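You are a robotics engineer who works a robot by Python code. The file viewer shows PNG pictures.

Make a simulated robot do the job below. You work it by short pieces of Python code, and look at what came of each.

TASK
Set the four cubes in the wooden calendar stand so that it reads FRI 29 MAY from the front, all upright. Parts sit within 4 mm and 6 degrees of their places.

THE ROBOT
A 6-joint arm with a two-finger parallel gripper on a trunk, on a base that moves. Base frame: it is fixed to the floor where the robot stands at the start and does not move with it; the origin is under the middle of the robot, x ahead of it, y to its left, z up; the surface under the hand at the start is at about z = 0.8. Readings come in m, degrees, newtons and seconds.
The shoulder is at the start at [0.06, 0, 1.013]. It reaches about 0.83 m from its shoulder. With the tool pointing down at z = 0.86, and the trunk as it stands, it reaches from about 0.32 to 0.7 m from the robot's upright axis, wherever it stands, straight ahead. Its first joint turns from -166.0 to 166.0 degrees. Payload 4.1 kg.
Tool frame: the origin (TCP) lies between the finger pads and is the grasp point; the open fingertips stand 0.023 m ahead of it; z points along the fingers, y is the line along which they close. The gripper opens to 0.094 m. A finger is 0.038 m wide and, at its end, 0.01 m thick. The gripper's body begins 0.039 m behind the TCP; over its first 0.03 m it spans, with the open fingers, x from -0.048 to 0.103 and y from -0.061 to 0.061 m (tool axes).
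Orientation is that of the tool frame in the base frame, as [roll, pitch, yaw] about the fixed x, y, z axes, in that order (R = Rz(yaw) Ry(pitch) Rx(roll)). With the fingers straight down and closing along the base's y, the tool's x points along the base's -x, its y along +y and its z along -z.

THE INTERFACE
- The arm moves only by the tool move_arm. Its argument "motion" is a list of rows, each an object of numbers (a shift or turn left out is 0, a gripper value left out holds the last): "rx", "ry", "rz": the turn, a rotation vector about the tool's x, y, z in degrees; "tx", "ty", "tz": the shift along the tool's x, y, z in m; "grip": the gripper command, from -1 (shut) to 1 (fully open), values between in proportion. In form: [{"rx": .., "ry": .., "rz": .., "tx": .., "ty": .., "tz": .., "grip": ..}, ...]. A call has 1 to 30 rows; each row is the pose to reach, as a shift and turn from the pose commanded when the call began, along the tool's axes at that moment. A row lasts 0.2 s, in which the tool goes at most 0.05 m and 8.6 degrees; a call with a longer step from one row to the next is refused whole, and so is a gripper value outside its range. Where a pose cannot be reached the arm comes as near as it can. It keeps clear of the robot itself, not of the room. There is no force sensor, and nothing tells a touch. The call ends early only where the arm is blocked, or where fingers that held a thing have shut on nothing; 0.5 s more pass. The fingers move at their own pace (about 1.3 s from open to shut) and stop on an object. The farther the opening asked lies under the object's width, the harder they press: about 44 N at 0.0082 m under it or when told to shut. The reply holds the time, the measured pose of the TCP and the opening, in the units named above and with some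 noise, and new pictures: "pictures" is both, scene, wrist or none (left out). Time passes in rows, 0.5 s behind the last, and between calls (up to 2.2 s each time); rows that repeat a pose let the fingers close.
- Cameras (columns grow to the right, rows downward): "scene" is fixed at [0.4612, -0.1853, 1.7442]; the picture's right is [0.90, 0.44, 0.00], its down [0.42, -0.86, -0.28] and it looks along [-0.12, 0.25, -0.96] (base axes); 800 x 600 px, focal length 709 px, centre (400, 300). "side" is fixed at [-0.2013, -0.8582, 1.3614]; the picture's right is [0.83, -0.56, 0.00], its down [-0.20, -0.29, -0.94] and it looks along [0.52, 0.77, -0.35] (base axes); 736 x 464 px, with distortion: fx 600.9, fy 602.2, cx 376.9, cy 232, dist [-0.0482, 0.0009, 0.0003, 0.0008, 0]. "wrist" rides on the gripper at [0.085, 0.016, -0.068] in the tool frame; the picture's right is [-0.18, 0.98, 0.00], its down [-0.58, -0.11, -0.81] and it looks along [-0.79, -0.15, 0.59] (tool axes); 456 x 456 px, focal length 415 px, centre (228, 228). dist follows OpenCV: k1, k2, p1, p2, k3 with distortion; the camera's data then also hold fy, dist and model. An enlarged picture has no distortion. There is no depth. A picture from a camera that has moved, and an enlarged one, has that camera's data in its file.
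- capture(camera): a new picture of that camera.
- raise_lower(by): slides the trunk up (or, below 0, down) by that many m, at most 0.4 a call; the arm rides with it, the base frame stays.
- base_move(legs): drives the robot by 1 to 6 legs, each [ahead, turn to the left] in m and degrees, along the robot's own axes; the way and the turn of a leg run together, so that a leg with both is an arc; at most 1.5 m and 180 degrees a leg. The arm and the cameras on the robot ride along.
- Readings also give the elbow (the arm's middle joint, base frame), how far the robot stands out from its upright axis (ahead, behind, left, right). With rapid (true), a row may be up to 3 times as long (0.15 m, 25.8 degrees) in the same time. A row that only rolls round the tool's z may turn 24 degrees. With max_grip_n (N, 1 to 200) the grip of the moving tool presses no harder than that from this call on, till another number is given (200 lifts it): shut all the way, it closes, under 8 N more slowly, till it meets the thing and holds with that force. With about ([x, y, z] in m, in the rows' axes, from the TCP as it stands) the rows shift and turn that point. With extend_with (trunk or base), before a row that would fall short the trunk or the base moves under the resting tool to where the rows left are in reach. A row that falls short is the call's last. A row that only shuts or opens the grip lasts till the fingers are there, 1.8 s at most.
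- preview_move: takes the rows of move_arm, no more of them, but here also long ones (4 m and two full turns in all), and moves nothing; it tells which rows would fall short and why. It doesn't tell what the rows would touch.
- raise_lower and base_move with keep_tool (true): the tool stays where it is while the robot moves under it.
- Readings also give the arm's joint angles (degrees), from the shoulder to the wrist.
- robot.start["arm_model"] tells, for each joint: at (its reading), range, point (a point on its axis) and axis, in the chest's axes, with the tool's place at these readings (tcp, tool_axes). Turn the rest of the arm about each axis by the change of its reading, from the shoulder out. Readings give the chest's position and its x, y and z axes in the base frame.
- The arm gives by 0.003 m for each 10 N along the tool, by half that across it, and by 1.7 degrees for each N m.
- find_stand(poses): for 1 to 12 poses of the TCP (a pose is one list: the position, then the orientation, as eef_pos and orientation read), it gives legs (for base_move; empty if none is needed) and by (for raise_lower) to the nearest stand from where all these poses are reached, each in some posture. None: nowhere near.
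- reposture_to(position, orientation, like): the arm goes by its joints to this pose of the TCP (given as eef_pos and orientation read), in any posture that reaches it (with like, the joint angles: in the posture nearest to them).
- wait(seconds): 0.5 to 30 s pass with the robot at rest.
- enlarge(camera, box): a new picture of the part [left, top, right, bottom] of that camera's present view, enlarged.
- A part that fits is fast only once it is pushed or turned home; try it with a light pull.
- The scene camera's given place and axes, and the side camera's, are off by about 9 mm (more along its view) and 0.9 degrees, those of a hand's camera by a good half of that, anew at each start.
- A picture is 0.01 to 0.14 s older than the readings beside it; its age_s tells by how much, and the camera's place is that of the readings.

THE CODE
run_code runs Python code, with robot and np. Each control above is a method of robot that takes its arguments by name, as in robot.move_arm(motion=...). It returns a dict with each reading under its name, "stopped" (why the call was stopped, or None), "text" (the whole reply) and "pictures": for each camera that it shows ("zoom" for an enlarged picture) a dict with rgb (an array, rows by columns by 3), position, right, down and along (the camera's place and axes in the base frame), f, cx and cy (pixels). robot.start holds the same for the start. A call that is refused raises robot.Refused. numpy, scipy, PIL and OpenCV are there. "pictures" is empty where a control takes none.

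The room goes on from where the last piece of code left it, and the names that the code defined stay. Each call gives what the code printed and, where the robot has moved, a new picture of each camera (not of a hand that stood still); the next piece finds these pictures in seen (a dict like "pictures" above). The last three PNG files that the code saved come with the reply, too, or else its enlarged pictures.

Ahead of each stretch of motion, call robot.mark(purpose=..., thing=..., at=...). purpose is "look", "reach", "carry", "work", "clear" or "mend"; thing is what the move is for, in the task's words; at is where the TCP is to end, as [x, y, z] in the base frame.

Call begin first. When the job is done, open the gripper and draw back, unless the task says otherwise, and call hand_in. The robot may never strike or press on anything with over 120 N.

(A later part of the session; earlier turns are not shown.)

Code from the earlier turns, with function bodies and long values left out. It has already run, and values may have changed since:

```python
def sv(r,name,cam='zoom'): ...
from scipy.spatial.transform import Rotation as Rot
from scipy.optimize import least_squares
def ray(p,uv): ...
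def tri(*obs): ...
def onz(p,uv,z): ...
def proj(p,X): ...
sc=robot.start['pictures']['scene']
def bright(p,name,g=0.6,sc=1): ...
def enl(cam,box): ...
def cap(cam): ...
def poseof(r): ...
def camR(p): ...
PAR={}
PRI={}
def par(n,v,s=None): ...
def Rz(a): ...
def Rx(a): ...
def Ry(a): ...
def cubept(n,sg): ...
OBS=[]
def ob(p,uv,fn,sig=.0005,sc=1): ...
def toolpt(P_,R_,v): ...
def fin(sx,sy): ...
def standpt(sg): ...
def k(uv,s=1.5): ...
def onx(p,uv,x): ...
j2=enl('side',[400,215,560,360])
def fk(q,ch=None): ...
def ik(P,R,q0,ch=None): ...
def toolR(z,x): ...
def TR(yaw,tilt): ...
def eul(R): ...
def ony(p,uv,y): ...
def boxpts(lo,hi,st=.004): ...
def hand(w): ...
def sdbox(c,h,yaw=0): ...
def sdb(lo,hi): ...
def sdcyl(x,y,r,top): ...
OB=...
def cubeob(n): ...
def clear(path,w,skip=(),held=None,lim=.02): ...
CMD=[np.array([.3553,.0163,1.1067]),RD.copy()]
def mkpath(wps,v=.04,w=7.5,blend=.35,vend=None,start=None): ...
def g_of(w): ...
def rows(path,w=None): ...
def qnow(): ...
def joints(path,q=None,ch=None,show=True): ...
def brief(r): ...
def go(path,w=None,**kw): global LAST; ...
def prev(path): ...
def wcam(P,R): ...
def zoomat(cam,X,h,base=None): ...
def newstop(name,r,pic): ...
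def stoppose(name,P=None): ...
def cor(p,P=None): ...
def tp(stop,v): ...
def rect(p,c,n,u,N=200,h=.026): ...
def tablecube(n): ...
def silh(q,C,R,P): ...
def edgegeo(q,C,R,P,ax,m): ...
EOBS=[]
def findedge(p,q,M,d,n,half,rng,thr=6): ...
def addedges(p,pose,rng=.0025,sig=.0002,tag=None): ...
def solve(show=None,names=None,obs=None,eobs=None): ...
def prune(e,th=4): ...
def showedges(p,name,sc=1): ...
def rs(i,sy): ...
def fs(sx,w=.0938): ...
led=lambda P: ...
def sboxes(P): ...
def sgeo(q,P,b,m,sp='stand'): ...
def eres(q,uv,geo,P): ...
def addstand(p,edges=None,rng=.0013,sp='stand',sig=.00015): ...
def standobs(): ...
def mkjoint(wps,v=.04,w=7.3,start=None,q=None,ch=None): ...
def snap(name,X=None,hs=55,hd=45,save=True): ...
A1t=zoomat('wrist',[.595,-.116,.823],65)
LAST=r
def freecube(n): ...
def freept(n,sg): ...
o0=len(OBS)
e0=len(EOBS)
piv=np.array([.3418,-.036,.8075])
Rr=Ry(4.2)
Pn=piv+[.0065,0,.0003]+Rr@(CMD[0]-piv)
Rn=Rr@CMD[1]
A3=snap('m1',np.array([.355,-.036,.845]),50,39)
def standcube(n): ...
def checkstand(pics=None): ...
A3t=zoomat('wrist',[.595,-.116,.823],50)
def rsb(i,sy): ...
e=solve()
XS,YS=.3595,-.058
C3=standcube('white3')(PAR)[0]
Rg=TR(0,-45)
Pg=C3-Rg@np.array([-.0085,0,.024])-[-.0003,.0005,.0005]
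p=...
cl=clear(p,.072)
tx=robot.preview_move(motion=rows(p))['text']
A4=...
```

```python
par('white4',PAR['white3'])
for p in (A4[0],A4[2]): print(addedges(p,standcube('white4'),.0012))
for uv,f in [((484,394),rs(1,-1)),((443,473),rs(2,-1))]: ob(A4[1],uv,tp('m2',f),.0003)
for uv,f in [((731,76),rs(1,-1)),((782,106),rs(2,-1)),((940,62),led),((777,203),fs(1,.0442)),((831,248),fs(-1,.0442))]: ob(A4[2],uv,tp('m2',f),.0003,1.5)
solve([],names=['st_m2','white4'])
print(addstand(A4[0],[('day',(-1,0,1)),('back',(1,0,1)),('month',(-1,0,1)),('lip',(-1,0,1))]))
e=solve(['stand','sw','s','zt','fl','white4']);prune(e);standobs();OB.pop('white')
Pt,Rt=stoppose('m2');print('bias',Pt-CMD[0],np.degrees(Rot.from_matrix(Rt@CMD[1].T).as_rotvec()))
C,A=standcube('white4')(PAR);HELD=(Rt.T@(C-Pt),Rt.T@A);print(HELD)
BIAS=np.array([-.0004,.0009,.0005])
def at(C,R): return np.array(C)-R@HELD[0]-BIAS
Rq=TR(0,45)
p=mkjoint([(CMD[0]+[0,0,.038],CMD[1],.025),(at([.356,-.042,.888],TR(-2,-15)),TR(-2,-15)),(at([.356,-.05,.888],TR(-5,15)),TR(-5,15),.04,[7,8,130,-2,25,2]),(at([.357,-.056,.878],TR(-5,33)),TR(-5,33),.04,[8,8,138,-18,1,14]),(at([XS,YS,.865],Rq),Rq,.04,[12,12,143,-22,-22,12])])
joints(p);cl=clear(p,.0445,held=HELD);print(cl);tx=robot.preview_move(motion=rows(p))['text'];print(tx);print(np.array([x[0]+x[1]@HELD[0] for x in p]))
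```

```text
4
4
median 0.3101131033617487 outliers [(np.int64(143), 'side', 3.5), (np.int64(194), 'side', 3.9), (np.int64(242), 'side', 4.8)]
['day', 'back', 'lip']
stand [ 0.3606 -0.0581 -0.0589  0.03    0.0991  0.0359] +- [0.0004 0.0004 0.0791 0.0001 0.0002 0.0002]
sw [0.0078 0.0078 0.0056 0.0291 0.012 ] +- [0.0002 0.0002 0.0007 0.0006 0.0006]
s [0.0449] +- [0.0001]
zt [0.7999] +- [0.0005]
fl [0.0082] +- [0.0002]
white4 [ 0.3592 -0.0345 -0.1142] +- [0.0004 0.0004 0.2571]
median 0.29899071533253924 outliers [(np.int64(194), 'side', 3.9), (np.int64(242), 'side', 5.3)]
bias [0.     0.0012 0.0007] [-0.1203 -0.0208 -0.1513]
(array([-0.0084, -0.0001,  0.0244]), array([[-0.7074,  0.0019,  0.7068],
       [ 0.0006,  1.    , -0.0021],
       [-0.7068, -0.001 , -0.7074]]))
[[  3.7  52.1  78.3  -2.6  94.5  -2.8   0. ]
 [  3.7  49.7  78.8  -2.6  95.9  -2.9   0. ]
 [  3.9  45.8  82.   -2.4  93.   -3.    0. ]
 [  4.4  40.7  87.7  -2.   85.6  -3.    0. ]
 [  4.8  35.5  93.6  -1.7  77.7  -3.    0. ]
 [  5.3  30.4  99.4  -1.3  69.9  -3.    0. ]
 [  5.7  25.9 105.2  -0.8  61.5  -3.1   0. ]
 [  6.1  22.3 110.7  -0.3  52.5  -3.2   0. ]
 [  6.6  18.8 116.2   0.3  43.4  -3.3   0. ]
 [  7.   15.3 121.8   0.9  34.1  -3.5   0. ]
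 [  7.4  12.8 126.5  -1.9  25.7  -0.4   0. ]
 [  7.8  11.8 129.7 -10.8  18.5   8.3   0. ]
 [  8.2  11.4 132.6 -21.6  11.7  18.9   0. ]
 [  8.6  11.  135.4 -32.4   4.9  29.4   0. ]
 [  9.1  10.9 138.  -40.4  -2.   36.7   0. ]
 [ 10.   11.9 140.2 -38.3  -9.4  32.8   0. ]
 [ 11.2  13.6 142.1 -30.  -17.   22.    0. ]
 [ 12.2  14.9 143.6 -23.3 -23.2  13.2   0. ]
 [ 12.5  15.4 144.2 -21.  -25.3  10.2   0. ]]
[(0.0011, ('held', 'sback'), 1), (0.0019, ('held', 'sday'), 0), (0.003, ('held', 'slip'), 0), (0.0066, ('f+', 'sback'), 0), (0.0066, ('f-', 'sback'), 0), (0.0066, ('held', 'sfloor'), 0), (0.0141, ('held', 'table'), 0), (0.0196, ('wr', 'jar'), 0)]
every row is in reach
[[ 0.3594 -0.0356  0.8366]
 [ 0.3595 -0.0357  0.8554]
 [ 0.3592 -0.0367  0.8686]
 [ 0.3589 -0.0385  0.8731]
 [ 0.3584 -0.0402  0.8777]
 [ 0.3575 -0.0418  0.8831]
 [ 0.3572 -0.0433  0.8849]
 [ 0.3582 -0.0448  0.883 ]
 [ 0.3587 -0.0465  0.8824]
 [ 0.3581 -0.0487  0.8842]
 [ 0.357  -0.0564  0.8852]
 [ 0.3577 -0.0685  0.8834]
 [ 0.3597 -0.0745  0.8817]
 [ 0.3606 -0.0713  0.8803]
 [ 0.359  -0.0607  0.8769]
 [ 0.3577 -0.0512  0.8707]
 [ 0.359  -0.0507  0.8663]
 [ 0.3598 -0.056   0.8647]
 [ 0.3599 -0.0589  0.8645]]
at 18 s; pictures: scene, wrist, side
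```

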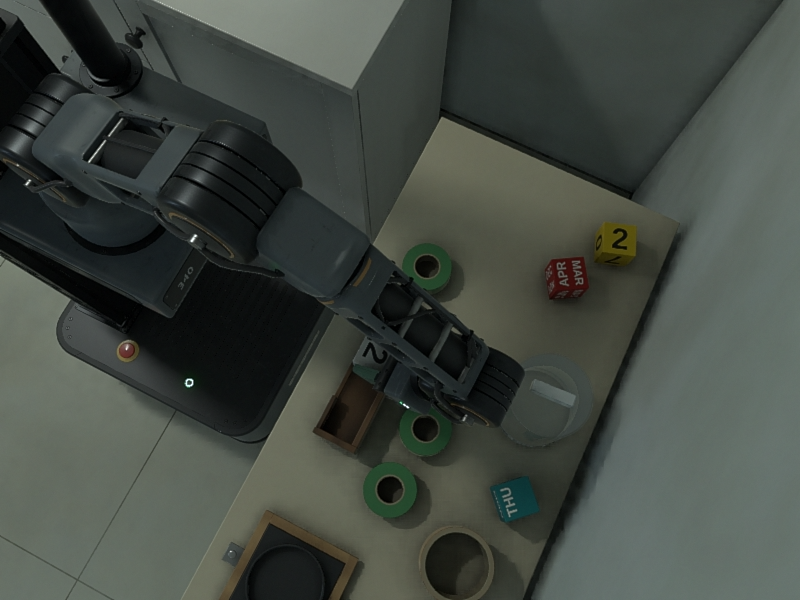

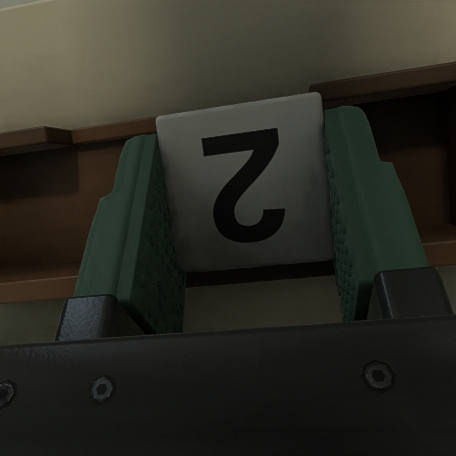

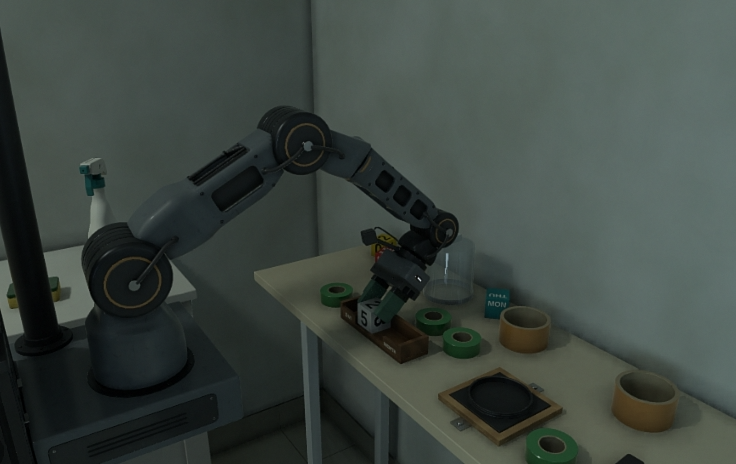

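```python
def mkhyb(wps,v=.04,w=7.3,start=None,q=None,pt=np.zeros(3)):
    ch=np.array(LAST['chest position']);q=qnow() if q is None else q
    W=[tuple(start or CMD)]+list(wps);S=[];Q=[]
    for x in W:
        q,e=ik(x[0],x[1],x[3] if len(x)>3 else q,ch);Q.append(q);S.append(np.r_[x[0]+x[1]@pt,q])
        if e>.5: print('IK short',e,q)
    def pose(s):
        def f(a):
            P,R,_=fk(np.r_[a,s[6:]],ch);return (P+R@pt-s[:3])*1000
        P,R,_=fk(np.r_[least_squares(f,s[3:6],method='lm').x,s[6:]],ch);return P,Rot.from_matrix(R).as_matrix()
    A=[]
    for a,b,x in zip(S[:-1],S[1:],W[1:]):
        vv=x[2] if len(x)>2 else v;ts=np.linspace(0,1,9);F=[pose(a+(b-a)*t) for t in ts]
        c=np.r_[0,np.cumsum([max(np.linalg.norm(f2[0]-f1[0])/vv,np.degrees(Rot.from_matrix(f2[1]@f1[1].T).magnitude())/w,np.abs(b-a)[3:].max()/8/12,1e-6) for f1,f2 in zip(F[:-1],F[1:])])]
        m=max(2,int(round(c[-1]*50)));A.append(a+np.outer(np.interp(np.arange(m)/m*c[-1],c,ts),b-a))
    A=np.r_[np.concatenate(A),[S[-1]]];K=min(80,len(A));A=np.r_[[A[0]]*(K-1),A,[A[-1]]*(K-1)]
    A=np.stack([np.convolve(A[:,j],np.ones(K)/K,'valid') for j in range(9)],1)
    n=int(np.ceil((len(A)-1)/50));idx=np.round(np.arange(1,n+1)*(len(A)-1)/n).astype(int)
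    out=[pose(A[i]) for i in idx];out[-1]=(np.array(W[-1][0],float),W[-1][1]);return out
def check(p,w,held=None,lim=.02,skip=(),show=True):
    L=joints(p,show=False)
    if show: print(np.round(L[::max(1,len(L)//8)],0).astype(int).tolist(),np.round(L[-1],0))
    cl=clear(p,w,held=held,lim=lim,skip=skip);print(len(p),cl)
    rr=p if len(p)<=30 else p[(len(p)-1)%2::2]
    tx=robot.preview_move(motion=rows(rr))['text'];print(tx);return tx.startswith('every'),cl
p=mkhyb([(CMD[0]+[0,0,.038],CMD[1],.025),(at([.356,-.046,.884],TR(-5,0)),TR(-5,0)),(at([XS,YS,.866],Rq),Rq,.04,[12,12,143,-22,-22,12])],pt=HELD[0])
ok,cl=check(p,.0445,HELD)
if ok and all(c[0]>.004 or c[2]<2 for c in cl) and min(c[0] for c in clear(p[3:],.0445,held=HELD))>.004:
    robot.mark(purpose='mend',thing='white number cube (2)',at=[float(v) for v in at([XS,YS,.831],Rq)])
    r=go(p)
    A5=snap('m3',np.array([.355,-.058,.85]),50,39)
```

```text
[[4, 52, 78, -3, 95, -3, 0], [4, 45, 83, -2, 92, -3, 0], [5, 35, 94, -2, 76, -2, 0], [6, 26, 106, -1, 60, -2, 0], [6, 18, 117, -1, 42, -1, 0], [6, 13, 128, -7, 23, 2, 0], [8, 12, 137, -13, 1, 6, 0], [12, 14, 143, -20, -21, 10, 0]] [ 13.  15. 144. -21. -25.  10.   0.]
16 [(0.0014, ('held', 'sback'), 1), (0.0017, ('held', 'sday'), 0), (0.0037, ('held', 'slip'), 0), (0.0073, ('f+', 'sback'), 0), (0.0073, ('f-', 'sback'), 0), (0.0074, ('held', 'sfloor'), 0), (0.0149, ('held', 'table'), 0)]
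every row is in reach
{'stopped': None, 'clock': 21.3, 'eef_pos': [0.336, -0.0573, 0.8774], 'orientation': [180.0, 45.3, 180.0], 'width': 0.0442, 'joint angles': [12.5, 15.2, 0.0, 144.3, -20.8, -25.6, 10.0], 'chest position': [-0.1116, -0.0002, 1.0123]}
err mm [-0.7  1.5  0.6] deg [ 0.  -0.3 -0. ]
at 21 s; pictures: scene, wrist, side, a.png, b.png, c.png
```

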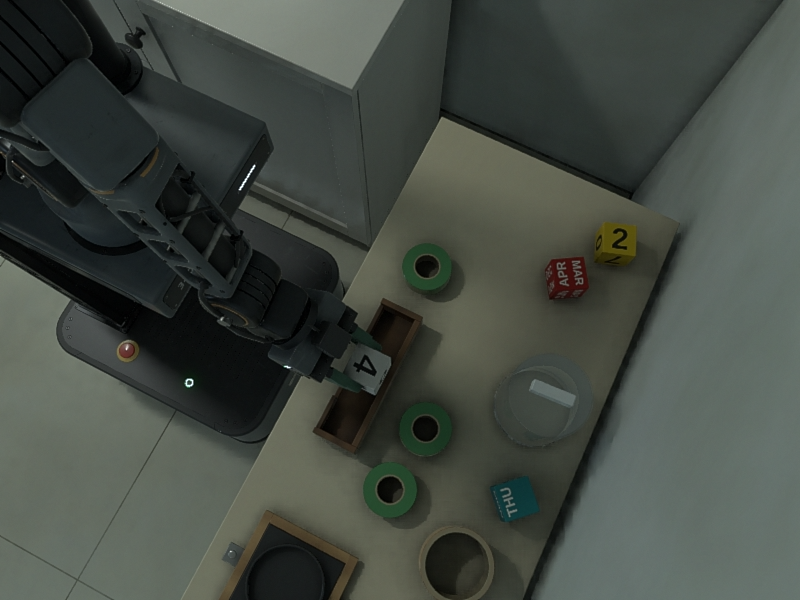

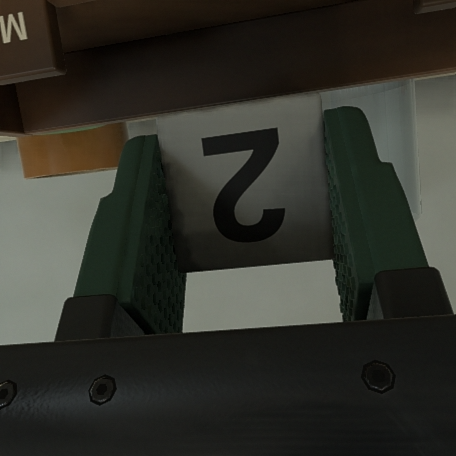

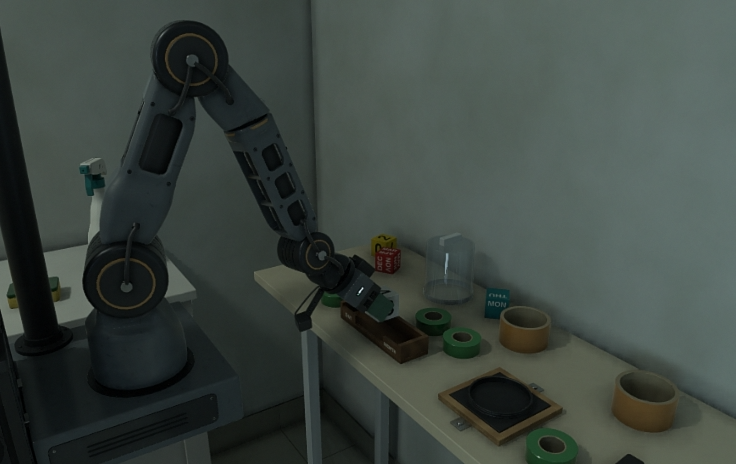

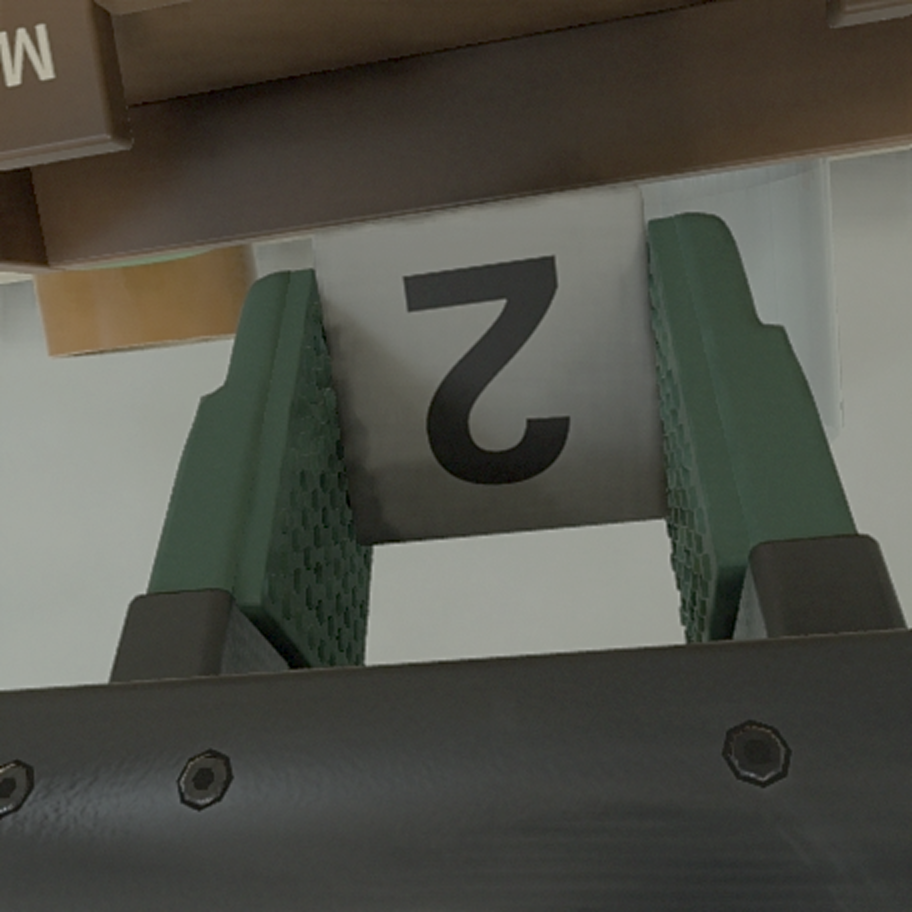

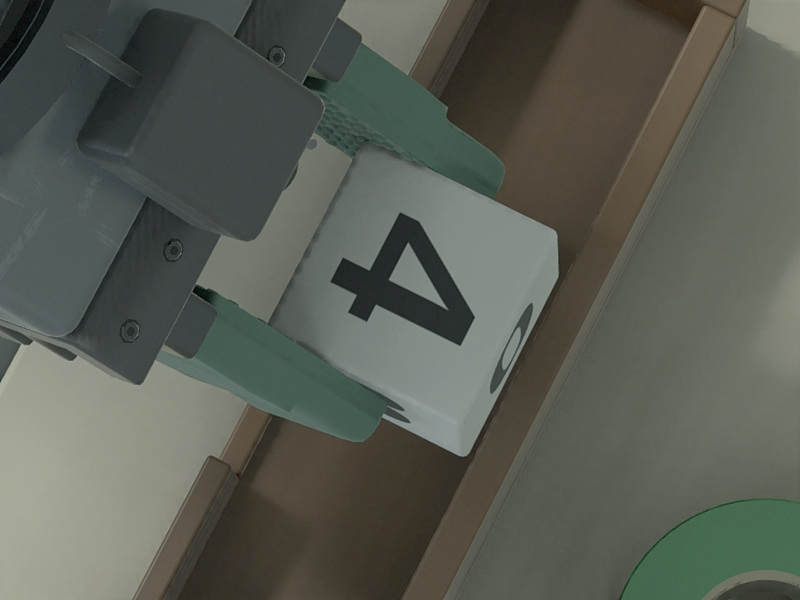

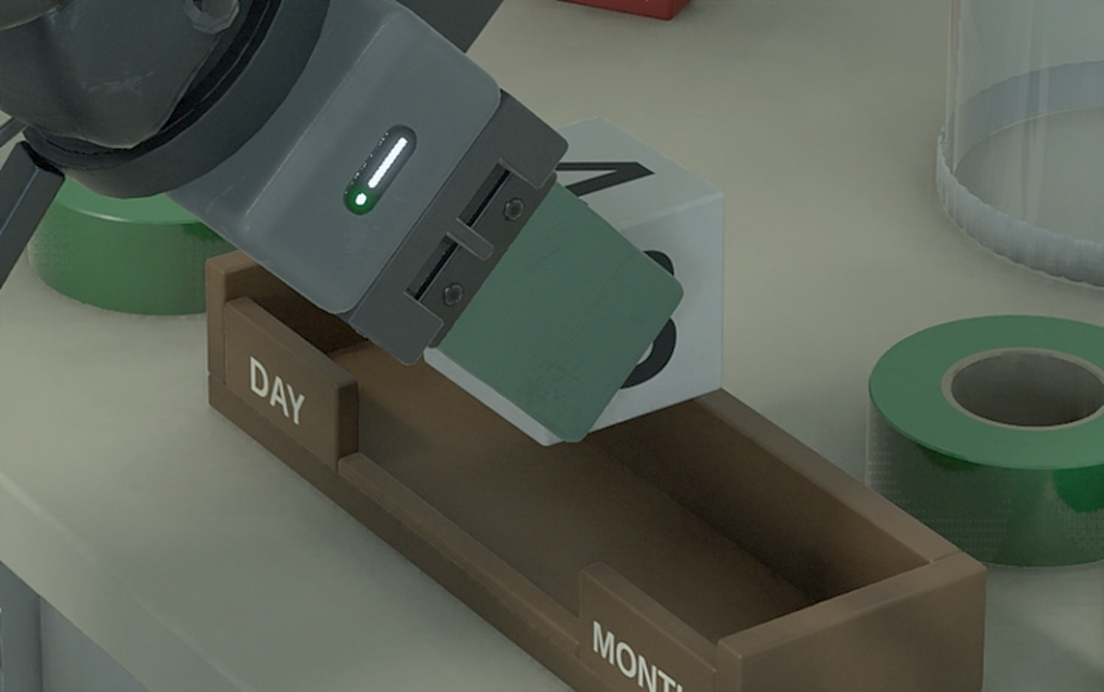

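```python
def fitfree(pics,C,R=np.eye(3),rng=.002,sp=.002,sa=.5,draw=True):
    # R: any of the cube's symmetric orientations
    par('tmp',np.r_[C,0,0,0],[sp]*3+[sa]*3)
    pose=lambda P:(P['tmp'][:3],Rot.from_rotvec(P['tmp'][3:],degrees=True).as_matrix()@R)
    import io,contextlib
    for rg in (rng,.001):
        e0=len(EOBS)
        for p in pics: addedges(p,pose,rg)
        ee=EOBS[e0:];del EOBS[e0:]
        with contextlib.redirect_stdout(io.StringIO()):
            for th in (6,3):
                e=solve([],names=['tmp'],obs=[],eobs=ee);ee=[o for o,x in zip(ee,e) if x<th]
    solve(names=['tmp'],obs=[],eobs=ee);print('edges',[o[0]['cam'] for o in ee])
    if draw:
        e0=len(EOBS);EOBS.extend(ee)
        for p,nm in zip(pics,('b.png','c.png','a.png')): showedges(p,nm,1.2)
        del EOBS[e0:]
    out=pose(PAR);PAR.pop('tmp');PRI.pop('tmp');return out
C,R=fitfree(A5[1:],[XS,YS,.866])
Pt,Rt=stoppose('m3');print('by arm',Pt+Rt@HELD[0])
print('inner x',PAR['stand'][0]-PAR['stand'][3]+.0052,PAR['stand'][0]+PAR['stand'][3]-PAR['sw'][1])
Pd=CMD[0]+np.array([.3593,YS,.831])-C
print(clear([(Pd+BIAS,Rq)],.0445,held=HELD));print(clear([(Pd+BIAS,Rq)],.054))
```

```text
tmp [ 0.3598 -0.0586  0.8652 -0.4047 -0.3132  0.1386] +- [0.0001 0.0001 0.0001 0.2505 0.2347 0.2027]
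median 0.5143651702931137 outliers []
edges ['scene', 'scene', 'scene', 'scene', 'scene', 'side', 'side', 'side', 'side']
by arm [ 0.3594 -0.0583  0.8664]
inner x 0.33584623957894655 0.38275991510938345
[(0.0007, ('held', 'slip'), 0), (0.0017, ('held', 'sback'), 0), (0.0018, ('held', 'sfloor'), 0), (0.0028, ('f+', 'slip'), 0), (0.0028, ('f-', 'slip'), 0), (0.0054, ('f+', 'sfloor'), 0), (0.0054, ('f-', 'sfloor'), 0), (0.0093, ('held', 'table'), 0), (0.0096, ('f+', 'sday'), 0), (0.0111, ('f-', 'smonth'), 0), (0.0129, ('f+', 'table'), 0), (0.0129, ('f-', 'table'), 0), (0.0178, ('f+', 'sback'), 0), (0.0178, ('f-', 'sback'), 0)]
[(0.0028, ('f+', 'slip'), 0), (0.0028, ('f-', 'slip'), 0), (0.0054, ('f+', 'sday'), 0), (0.0054, ('f+', 'sfloor'), 0), (0.0054, ('f-', 'sfloor'), 0), (0.0067, ('f-', 'smonth'), 0), (0.0129, ('f+', 'table'), 0), (0.0129, ('f-', 'table'), 0), (0.0178, ('f+', 'sback'), 0), (0.0178, ('f-', 'sback'), 0)]
at 21 s; pictures: b.png, c.png
```

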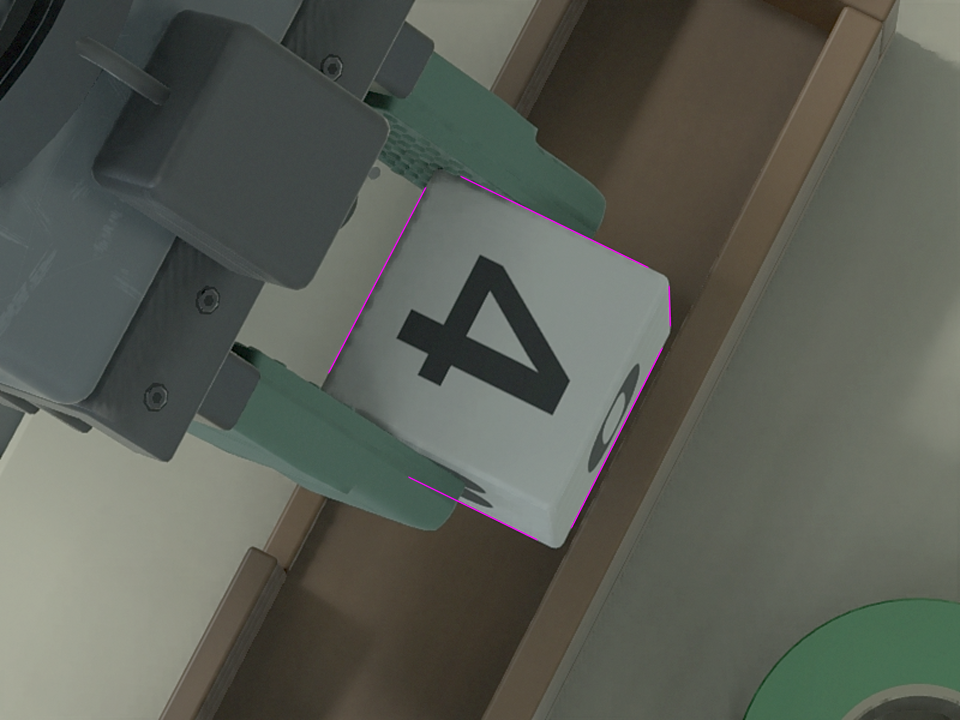

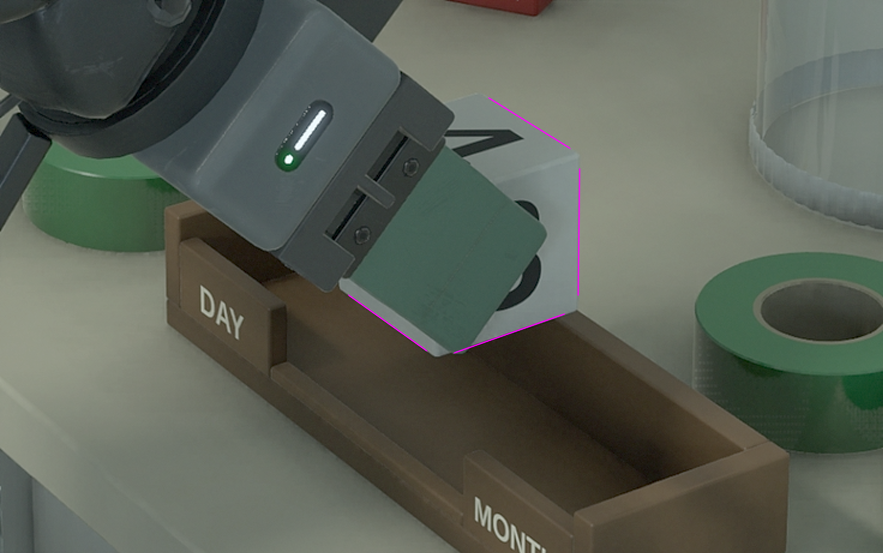

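```python
Pd=CMD[0]+np.array([.3595,YS,.8306])-C
p=mkpath([(Pd+[-.0012,0,.026],Rq,.012),(Pd+[0,0,.008],Rq,.012),(Pd,Rq,.006)])
robot.mark(purpose='carry',thing='white number cube (2)',at=[float(v) for v in Pd])
r=go(p+[p[-1]],[None]*len(p)+[.055])
A6=snap('m4',np.array([.355,-.058,.84]),50,39)
```

```text
{'stopped': None, 'clock': 23.2, 'eef_pos': [0.3381, -0.0566, 0.8415], 'orientation': [179.9, 45.1, 180.0], 'width': 0.0553, 'joint angles': [12.2, 22.8, 0.0, 143.6, -16.4, -31.9, 5.5], 'chest position': [-0.1115, -0.0002, 1.0123]}
err mm [ 1.7  1.6 -0.7] deg [ 0.07 -0.1   0.07]
at 23 s; pictures: scene, wrist, side, a.png, b.png, c.png
```

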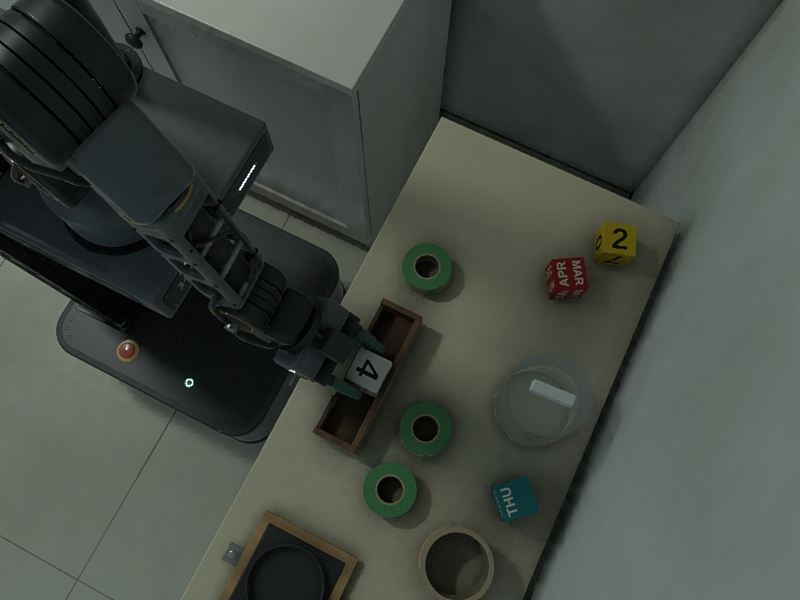

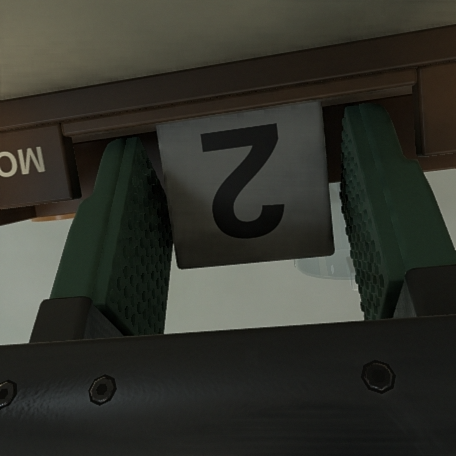

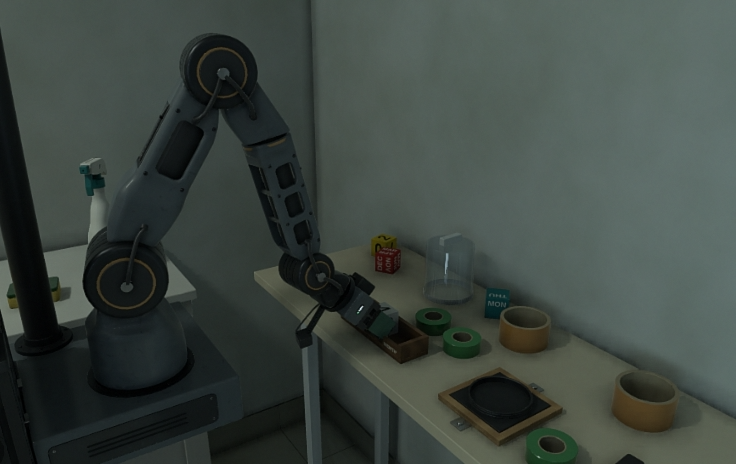

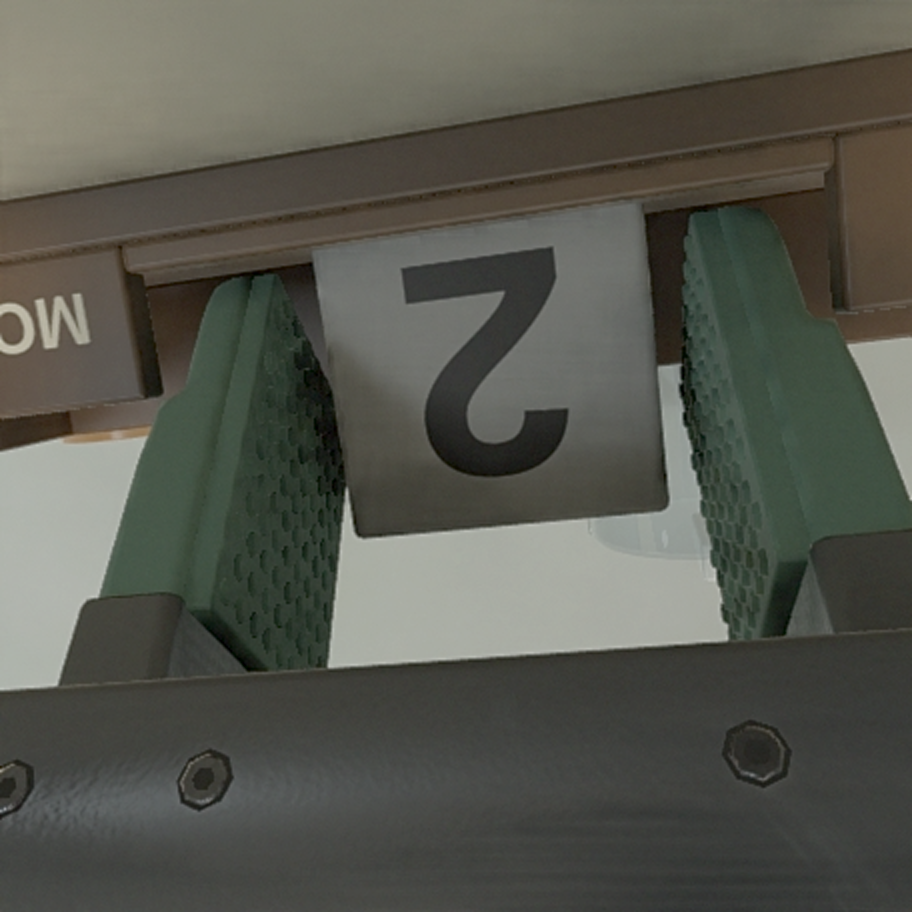

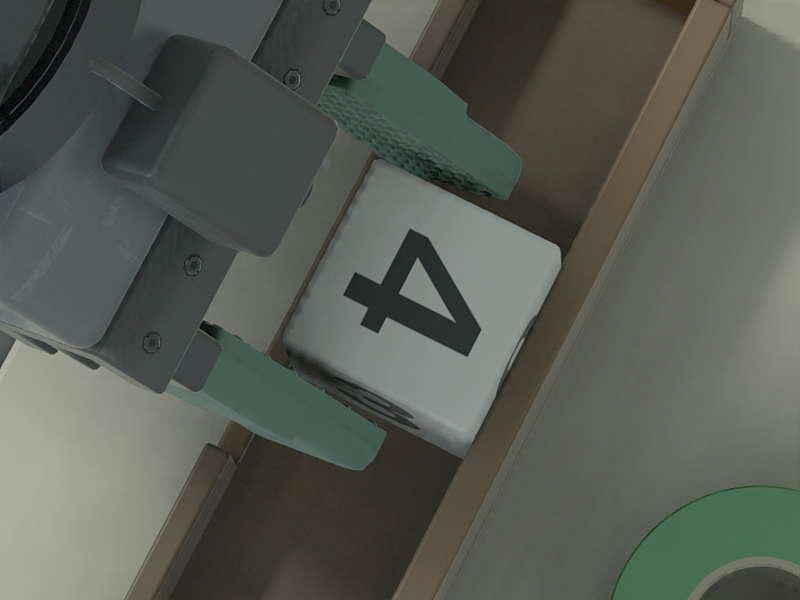

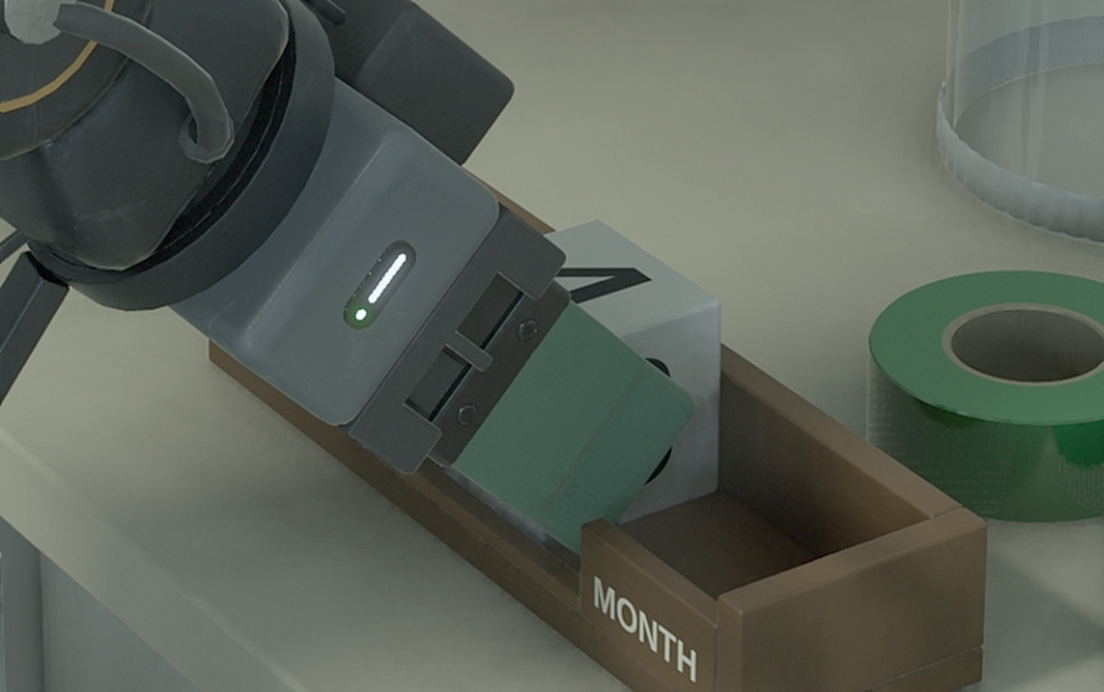

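```python
OB['white']=sdbox([.3593,-.058,.8306],[.0225]*3)
for n in('yellow','red','teal'): cubeob(n)
Ct=tablecube('teal')(PAR)[0];yt=PAR['teal'][2]
for t in (30,35,38):
    Rg=TR(yt,t);Pg=Ct-Rg@np.array([0,0,.024])
    print(t,ik(Pg,Rg,[15,55,75,80,30,-120],np.array(LAST['chest position'])),clear([(Pg,Rg)],.07,lim=.03))
Rg=TR(yt,35);Pg=Ct-Rg@np.array([0,0,.024])-BIAS
p=mkhyb([(CMD[0]+[0,0,.058],CMD[1],.025),(np.array([.41,-.085,.935]),TR(-3,15),.04,[10,10,120,10,30,-20]),(Pg+[-.045,-.035,.085],TR(yt-8,28),.04,[15,45,85,50,30,-90]),(Pg+[-.012,-.012,.04],Rg),(Pg,Rg,.015)])
ok,cl=check(p,[.055]*3+[.07]*(len(p)-3),lim=.03)
```

```text
30 (array([ 17.9352,  61.4795,  57.788 ,  34.5267,  50.8317, -81.4068]), np.float64(1.4535810620745366e-13)) [(0.0064, ('f-', 'brown'), 0), (0.0105, ('cam', 'brown'), 0), (0.0125, ('f+', 'teal'), 0), (0.0125, ('f-', 'teal'), 0), (0.0132, ('f+', 'table'), 0), (0.0132, ('f-', 'table'), 0), (0.0134, ('body', 'brown'), 0), (0.0183, ('cam', 'tape3'), 0), (0.0191, ('f+', 'jar'), 0)]
35 (array([ 19.1849,  60.8703,  60.7199,  42.3163,  49.2405, -88.5749]), np.float64(1.3219658754611876e-13)) [(0.002, ('f-', 'brown'), 0), (0.0071, ('cam', 'tape3'), 0), (0.0084, ('body', 'brown'), 0), (0.0105, ('cam', 'brown'), 0), (0.0117, ('f+', 'table'), 0), (0.0117, ('f-', 'table'), 0), (0.0125, ('f+', 'teal'), 0), (0.0125, ('f-', 'teal'), 0), (0.0197, ('f+', 'jar'), 0), (0.0297, ('cam', 'table'), 0)]
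38 (array([ 19.9127,  60.7061,  62.2202,  47.1007,  48.7648, -93.009 ]), np.float64(1.3359082266751955e-11)) [(-0.0004, ('f-', 'brown'), 0), (-0.0002, ('cam', 'tape3'), 0), (0.0053, ('body', 'brown'), 0), (0.0109, ('cam', 'brown'), 0), (0.0109, ('f+', 'table'), 0), (0.0109, ('f-', 'table'), 0), (0.0125, ('f+', 'teal'), 0), (0.0125, ('f-', 'teal'), 0), (0.0202, ('f+', 'jar'), 0), (0.0223, ('cam', 'table'), 0)]
[[13, 21, 144, -18, -30, 7, 0], [12, 11, 144, -24, -20, 13, 0], [9, 11, 133, -14, 2, 5, 0], [10, 17, 117, -2, 25, -6, 0], [14, 25, 102, 9, 39, -24, 0], [18, 34, 89, 19, 44, -47, 0], [21, 43, 76, 28, 49, -67, 0], [21, 53, 66, 39, 52, -85, 0], [20, 59, 62, 42, 50, -88, 0], [19, 61, 60, 42, 49, -89, 0]] [ 19.  61.  60.  42.  49. -89.   0.]
19 [(0.0015, ('f-', 'brown'), 18), (0.0048, ('f+', 'white'), 0), (0.005, ('f-', 'white'), 1), (0.0068, ('cam', 'tape3'), 18), (0.0079, ('body', 'brown'), 18), (0.0085, ('f+', 'sday'), 0), (0.0085, ('f-', 'smonth'), 0), (0.009, ('f-', 'slip'), 0), (0.0092, ('f+', 'slip'), 0), (0.0099, ('cam', 'brown'), 18), (0.0112, ('f+', 'table'), 18), (0.0112, ('f-', 'table'), 18), (0.0114, ('f+', 'teal'), 15), (0.0123, ('f-', 'sfloor'), 0), (0.0126, ('f+', 'sfloor'), 0), (0.0134, ('f-', 'teal'), 18), (0.0202, ('f-', 'sback'), 0), (0.0203, ('f+', 'sback'), 0), (0.0206, ('f+', 'jar'), 18), (0.0292, ('cam', 'table'), 18)]
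every row is in reach
at 23 s; pictures: scene, wrist, side
```

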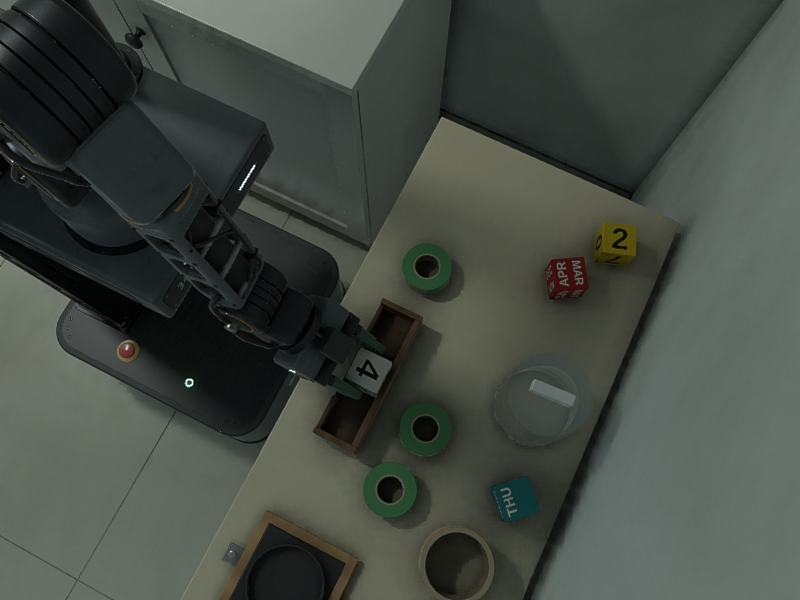

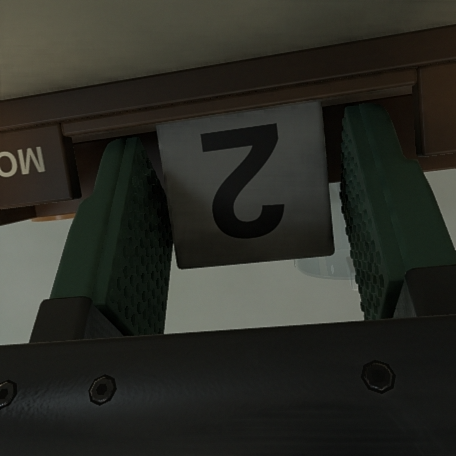

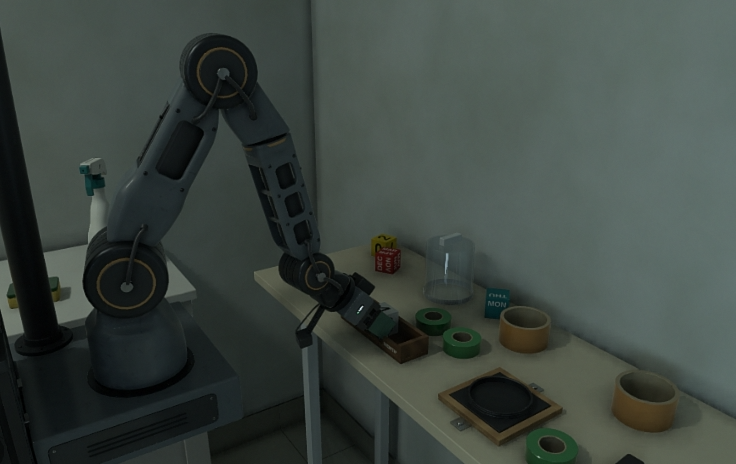

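```python
k1=enl('scene',[350,390,630,600]);bright(k1,'a.png');K1=cor(k1);J2=cor(j2)
print(tri((cor(sc),(457.5,565.5)),(J2,k((768,489)))),tri((cor(sc),(390.5,489)),(J2,k((465,579)))),tri((cor(sc),(426.5,428.5)),(J2,k((329,479)))))
for t,ox,w_ in ((32,.005,.062),(30,.005,.062),(33,.006,.06)):
    Rg=TR(yt,t);Pg=Ct-Rg@np.array([ox,0,.023]);print(t,clear([(Pg,Rg)],w_,lim=.02))
    for yaw in (-90,-45,0,30,60,90):
        R_=TR(yaw,t-90);P_=np.array([.39,.225,.8225])-R_@np.array([ox,0,.023])
        q,e=ik(P_,R_,[-25,55,75,0,80,25-yaw],np.array(LAST['chest position']));print('   ',yaw,np.round(q),round(e,1),clear([(P_,R_)],w_,lim=.012))
```

```text
(array([ 0.5625, -0.2188,  0.8464]), [0.0004, 0.0004]) (array([ 0.4511, -0.1755,  0.8229]), [0.0005, 0.0005]) (array([ 0.4585, -0.0873,  0.8229]), [0.0001, 0.0001])
32 [(0.0082, ('cam', 'brown'), 0), (0.0085, ('f+', 'teal'), 0), (0.0085, ('f-', 'teal'), 0), (0.0086, ('f-', 'brown'), 0), (0.0132, ('body', 'brown'), 0), (0.0144, ('f+', 'table'), 0), (0.0144, ('f-', 'table'), 0), (0.016, ('cam', 'tape3'), 0), (0.0192, ('f+', 'jar'), 0)]
    -90 [ -7.  46. 105.  79.  59.  34.] 0.0 [(-0.009, ('box', 'tape1'), 0), (0.0016, ('f+', 'table'), 0), (0.0016, ('f-', 'table'), 0), (0.0081, ('body', 'tape1'), 0)]
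    -45 [-10.  64.  68.  44.  91.  38.] 0.0 [(0.0016, ('f+', 'table'), 0), (0.0016, ('f-', 'table'), 0), (0.0018, ('wr', 'jar'), 0), (0.0117, ('body', 'red'), 0)]
    0 [-20.  78.  37.  20. 115.  21.] 18.5 [(0.0016, ('f+', 'table'), 0), (0.0016, ('f-', 'table'), 0), (0.0019, ('box', 'red'), 0), (0.0031, ('neck', 'red'), 0)]
    30 [-28.  77.  38.  -2. 115.  -2.] 31.7 [(0.0016, ('f+', 'table'), 0), (0.0016, ('f-', 'table'), 0)]
    60 [-36.  78.  37. -24. 115. -25.] 12.3 [(0.0016, ('f+', 'table'), 0), (0.0016, ('f-', 'table'), 0)]
    90 [-42.  68.  59. -40.  98. -37.] 0.0 [(0.0016, ('f+', 'table'), 0), (0.0016, ('f-', 'table'), 0)]
30 [(0.0085, ('cam', 'brown'), 0), (0.0085, ('f+', 'teal'), 0), (0.0085, ('f-', 'teal'), 0), (0.0104, ('f-', 'brown'), 0), (0.0148, ('f+', 'table'), 0), (0.0148, ('f-', 'table'), 0), (0.015, ('body', 'brown'), 0), (0.0189, ('f+', 'jar'), 0)]
    -90 [ -6.  47. 105.  80.  61.  32.] 0.0 [(-0.0091, ('box', 'tape1'), 0), (0.0012, ('f+', 'table'), 0), (0.0012, ('f-', 'table'), 0), (0.0059, ('body', 'tape1'), 0), (0.0119, ('f-', 'tape1'), 0)]
    -45 [-10.  65.  67.  45.  92.  38.] 0.0 [(-0.0012, ('wr', 'jar'), 0), (0.0012, ('f+', 'table'), 0), (0.0012, ('f-', 'table'), 0), (0.0092, ('body', 'red'), 0)]
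    0 [-20.  78.  38.  21. 115.  21.] 23.0 [(-0.0012, ('neck', 'red'), 0), (0.0012, ('f+', 'table'), 0), (0.0012, ('f-', 'table'), 0), (0.0016, ('box', 'red'), 0), (0.0089, ('body', 'red'), 0)]
    30 [-28.  76.  39.  -2. 115.  -2.] 36.7 [(0.0012, ('f+', 'table'), 0), (0.0012, ('f-', 'table'), 0)]
    60 [-36.  78.  38. -25. 115. -25.] 16.7 [(0.0012, ('f+', 'table'), 0), (0.0012, ('f-', 'table'), 0)]
    90 [-42.  69.  58. -41. 100. -37.] 0.0 [(0.0012, ('f+', 'table'), 0), (0.0012, ('f-', 'table'), 0)]
33 [(0.0075, ('f+', 'teal'), 0), (0.0075, ('f-', 'teal'), 0), (0.008, ('cam', 'brown'), 0), (0.0087, ('f-', 'brown'), 0), (0.0129, ('body', 'brown'), 0), (0.0145, ('cam', 'tape3'), 0), (0.0147, ('f+', 'table'), 0), (0.0147, ('f-', 'table'), 0), (0.0196, ('f+', 'jar'), 0)]
    -90 [ -7.  46. 105.  78.  58.  35.] 0.0 [(-0.009, ('box', 'tape1'), 0), (0.001, ('f+', 'table'), 0), (0.001, ('f-', 'table'), 0), (0.0083, ('body', 'tape1'), 0)]
    -45 [-11.  63.  68.  44.  90.  38.] 0.0 [(0.001, ('f+', 'table'), 0), (0.001, ('f-', 'table'), 0), (0.0028, ('wr', 'jar'), 0)]
    0 [-20.  78.  36.  20. 115.  21.] 16.4 [(0.001, ('f+', 'table'), 0), (0.001, ('f-', 'table'), 0), (0.0018, ('box', 'red'), 0), (0.0044, ('neck', 'red'), 0)]
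    30 [-28.  77.  37.  -2. 115.  -2.] 29.4 [(0.001, ('f+', 'table'), 0), (0.001, ('f-', 'table'), 0)]
    60 [-35.  78.  36. -23. 115. -25.] 10.3 [(0.001, ('f+', 'table'), 0), (0.001, ('f-', 'table'), 0)]
    90 [-42.  67.  60. -39.  97. -37.] 0.0 [(0.001, ('f+', 'table'), 0), (0.001, ('f-', 'table'), 0)]
at 23 s; pictures: a.png
```

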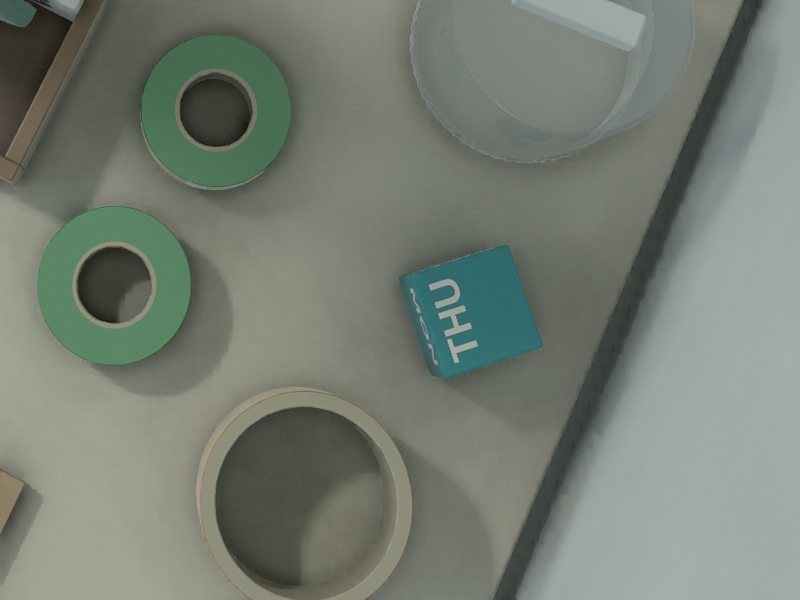

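```python
OB['brown']=sdcyl(.5625,-.219,.048,.849);OB['tape3']=sdcyl(.451,-.1755,.035,.825);OB['tape2']=sdcyl(.4585,-.0873,.035,.825)
Rg=TR(yt,34);offt=np.array([.002,0,.025]);Pg=Ct-Rg@offt-BIAS
p=mkhyb([(CMD[0]+[0,0,.058],CMD[1],.025),(np.array([.41,-.085,.93]),TR(-3,18),.04,[10,10,120,10,30,-20]),(Pg+[-.045,-.025,.075],TR(yt-8,28),.04,[15,45,85,50,30,-90]),(Pg+[-.006,-.006,.04],Rg),(Pg,Rg,.015)])
W_=[.055]*3+[.061]*(len(p)-3)
ok,cl=check(p,W_,lim=.02)
if ok and all(c[0]>.004 for c in cl):
    robot.mark(purpose='reach',thing='teal weekday cube (FRI)',at=[float(v) for v in Pg])
    r=go(p+[p[-1]],W_+[0.0])
    B1=snap('t1',Ct+[0,0,.01],60,45)
```

```text
[[13, 21, 144, -18, -30, 7, 0], [12, 12, 144, -24, -21, 13, 0], [9, 11, 134, -14, -1, 5, 0], [10, 16, 119, 0, 22, -7, 0], [14, 25, 104, 11, 35, -26, 0], [17, 34, 91, 20, 41, -48, 0], [20, 42, 78, 28, 47, -67, 0], [20, 54, 65, 37, 52, -82, 0], [19, 59, 60, 40, 51, -86, 0], [19, 61, 60, 41, 50, -87, 0]] [ 19.  61.  60.  41.  50. -87.   0.]
19 [(0.0048, ('f+', 'white'), 0), (0.005, ('f-', 'white'), 1), (0.0055, ('f-', 'brown'), 18), (0.007, ('f+', 'teal'), 16), (0.0081, ('f-', 'slip'), 0), (0.0083, ('f+', 'slip'), 0), (0.0084, ('f-', 'smonth'), 0), (0.0085, ('f+', 'sday'), 0), (0.0089, ('f-', 'teal'), 17), (0.0114, ('cam', 'brown'), 18), (0.0114, ('f-', 'sfloor'), 0), (0.0116, ('f+', 'sfloor'), 0), (0.0117, ('cam', 'tape3'), 18), (0.0119, ('body', 'brown'), 18), (0.0135, ('f+', 'table'), 18), (0.0135, ('f-', 'table'), 18), (0.0197, ('f-', 'sback'), 0), (0.0198, ('f+', 'sback'), 0)]
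every row is in reach
{'stopped': None, 'clock': 28.6, 'eef_pos': [0.5856, -0.1281, 0.8434], 'orientation': [179.9, 34.1, -136.5], 'width': 0.0439, 'joint angles': [19.0, 61.0, 0.0, 59.9, 40.8, 49.6, -87.0], 'chest position': [-0.1115, -0.0002, 1.0123]}
err mm [-1.  -2.  -0.3] deg [ 0.13 -0.02 -0.02]
at 29 s; pictures: scene, wrist, side, a.png, b.png, c.png
```

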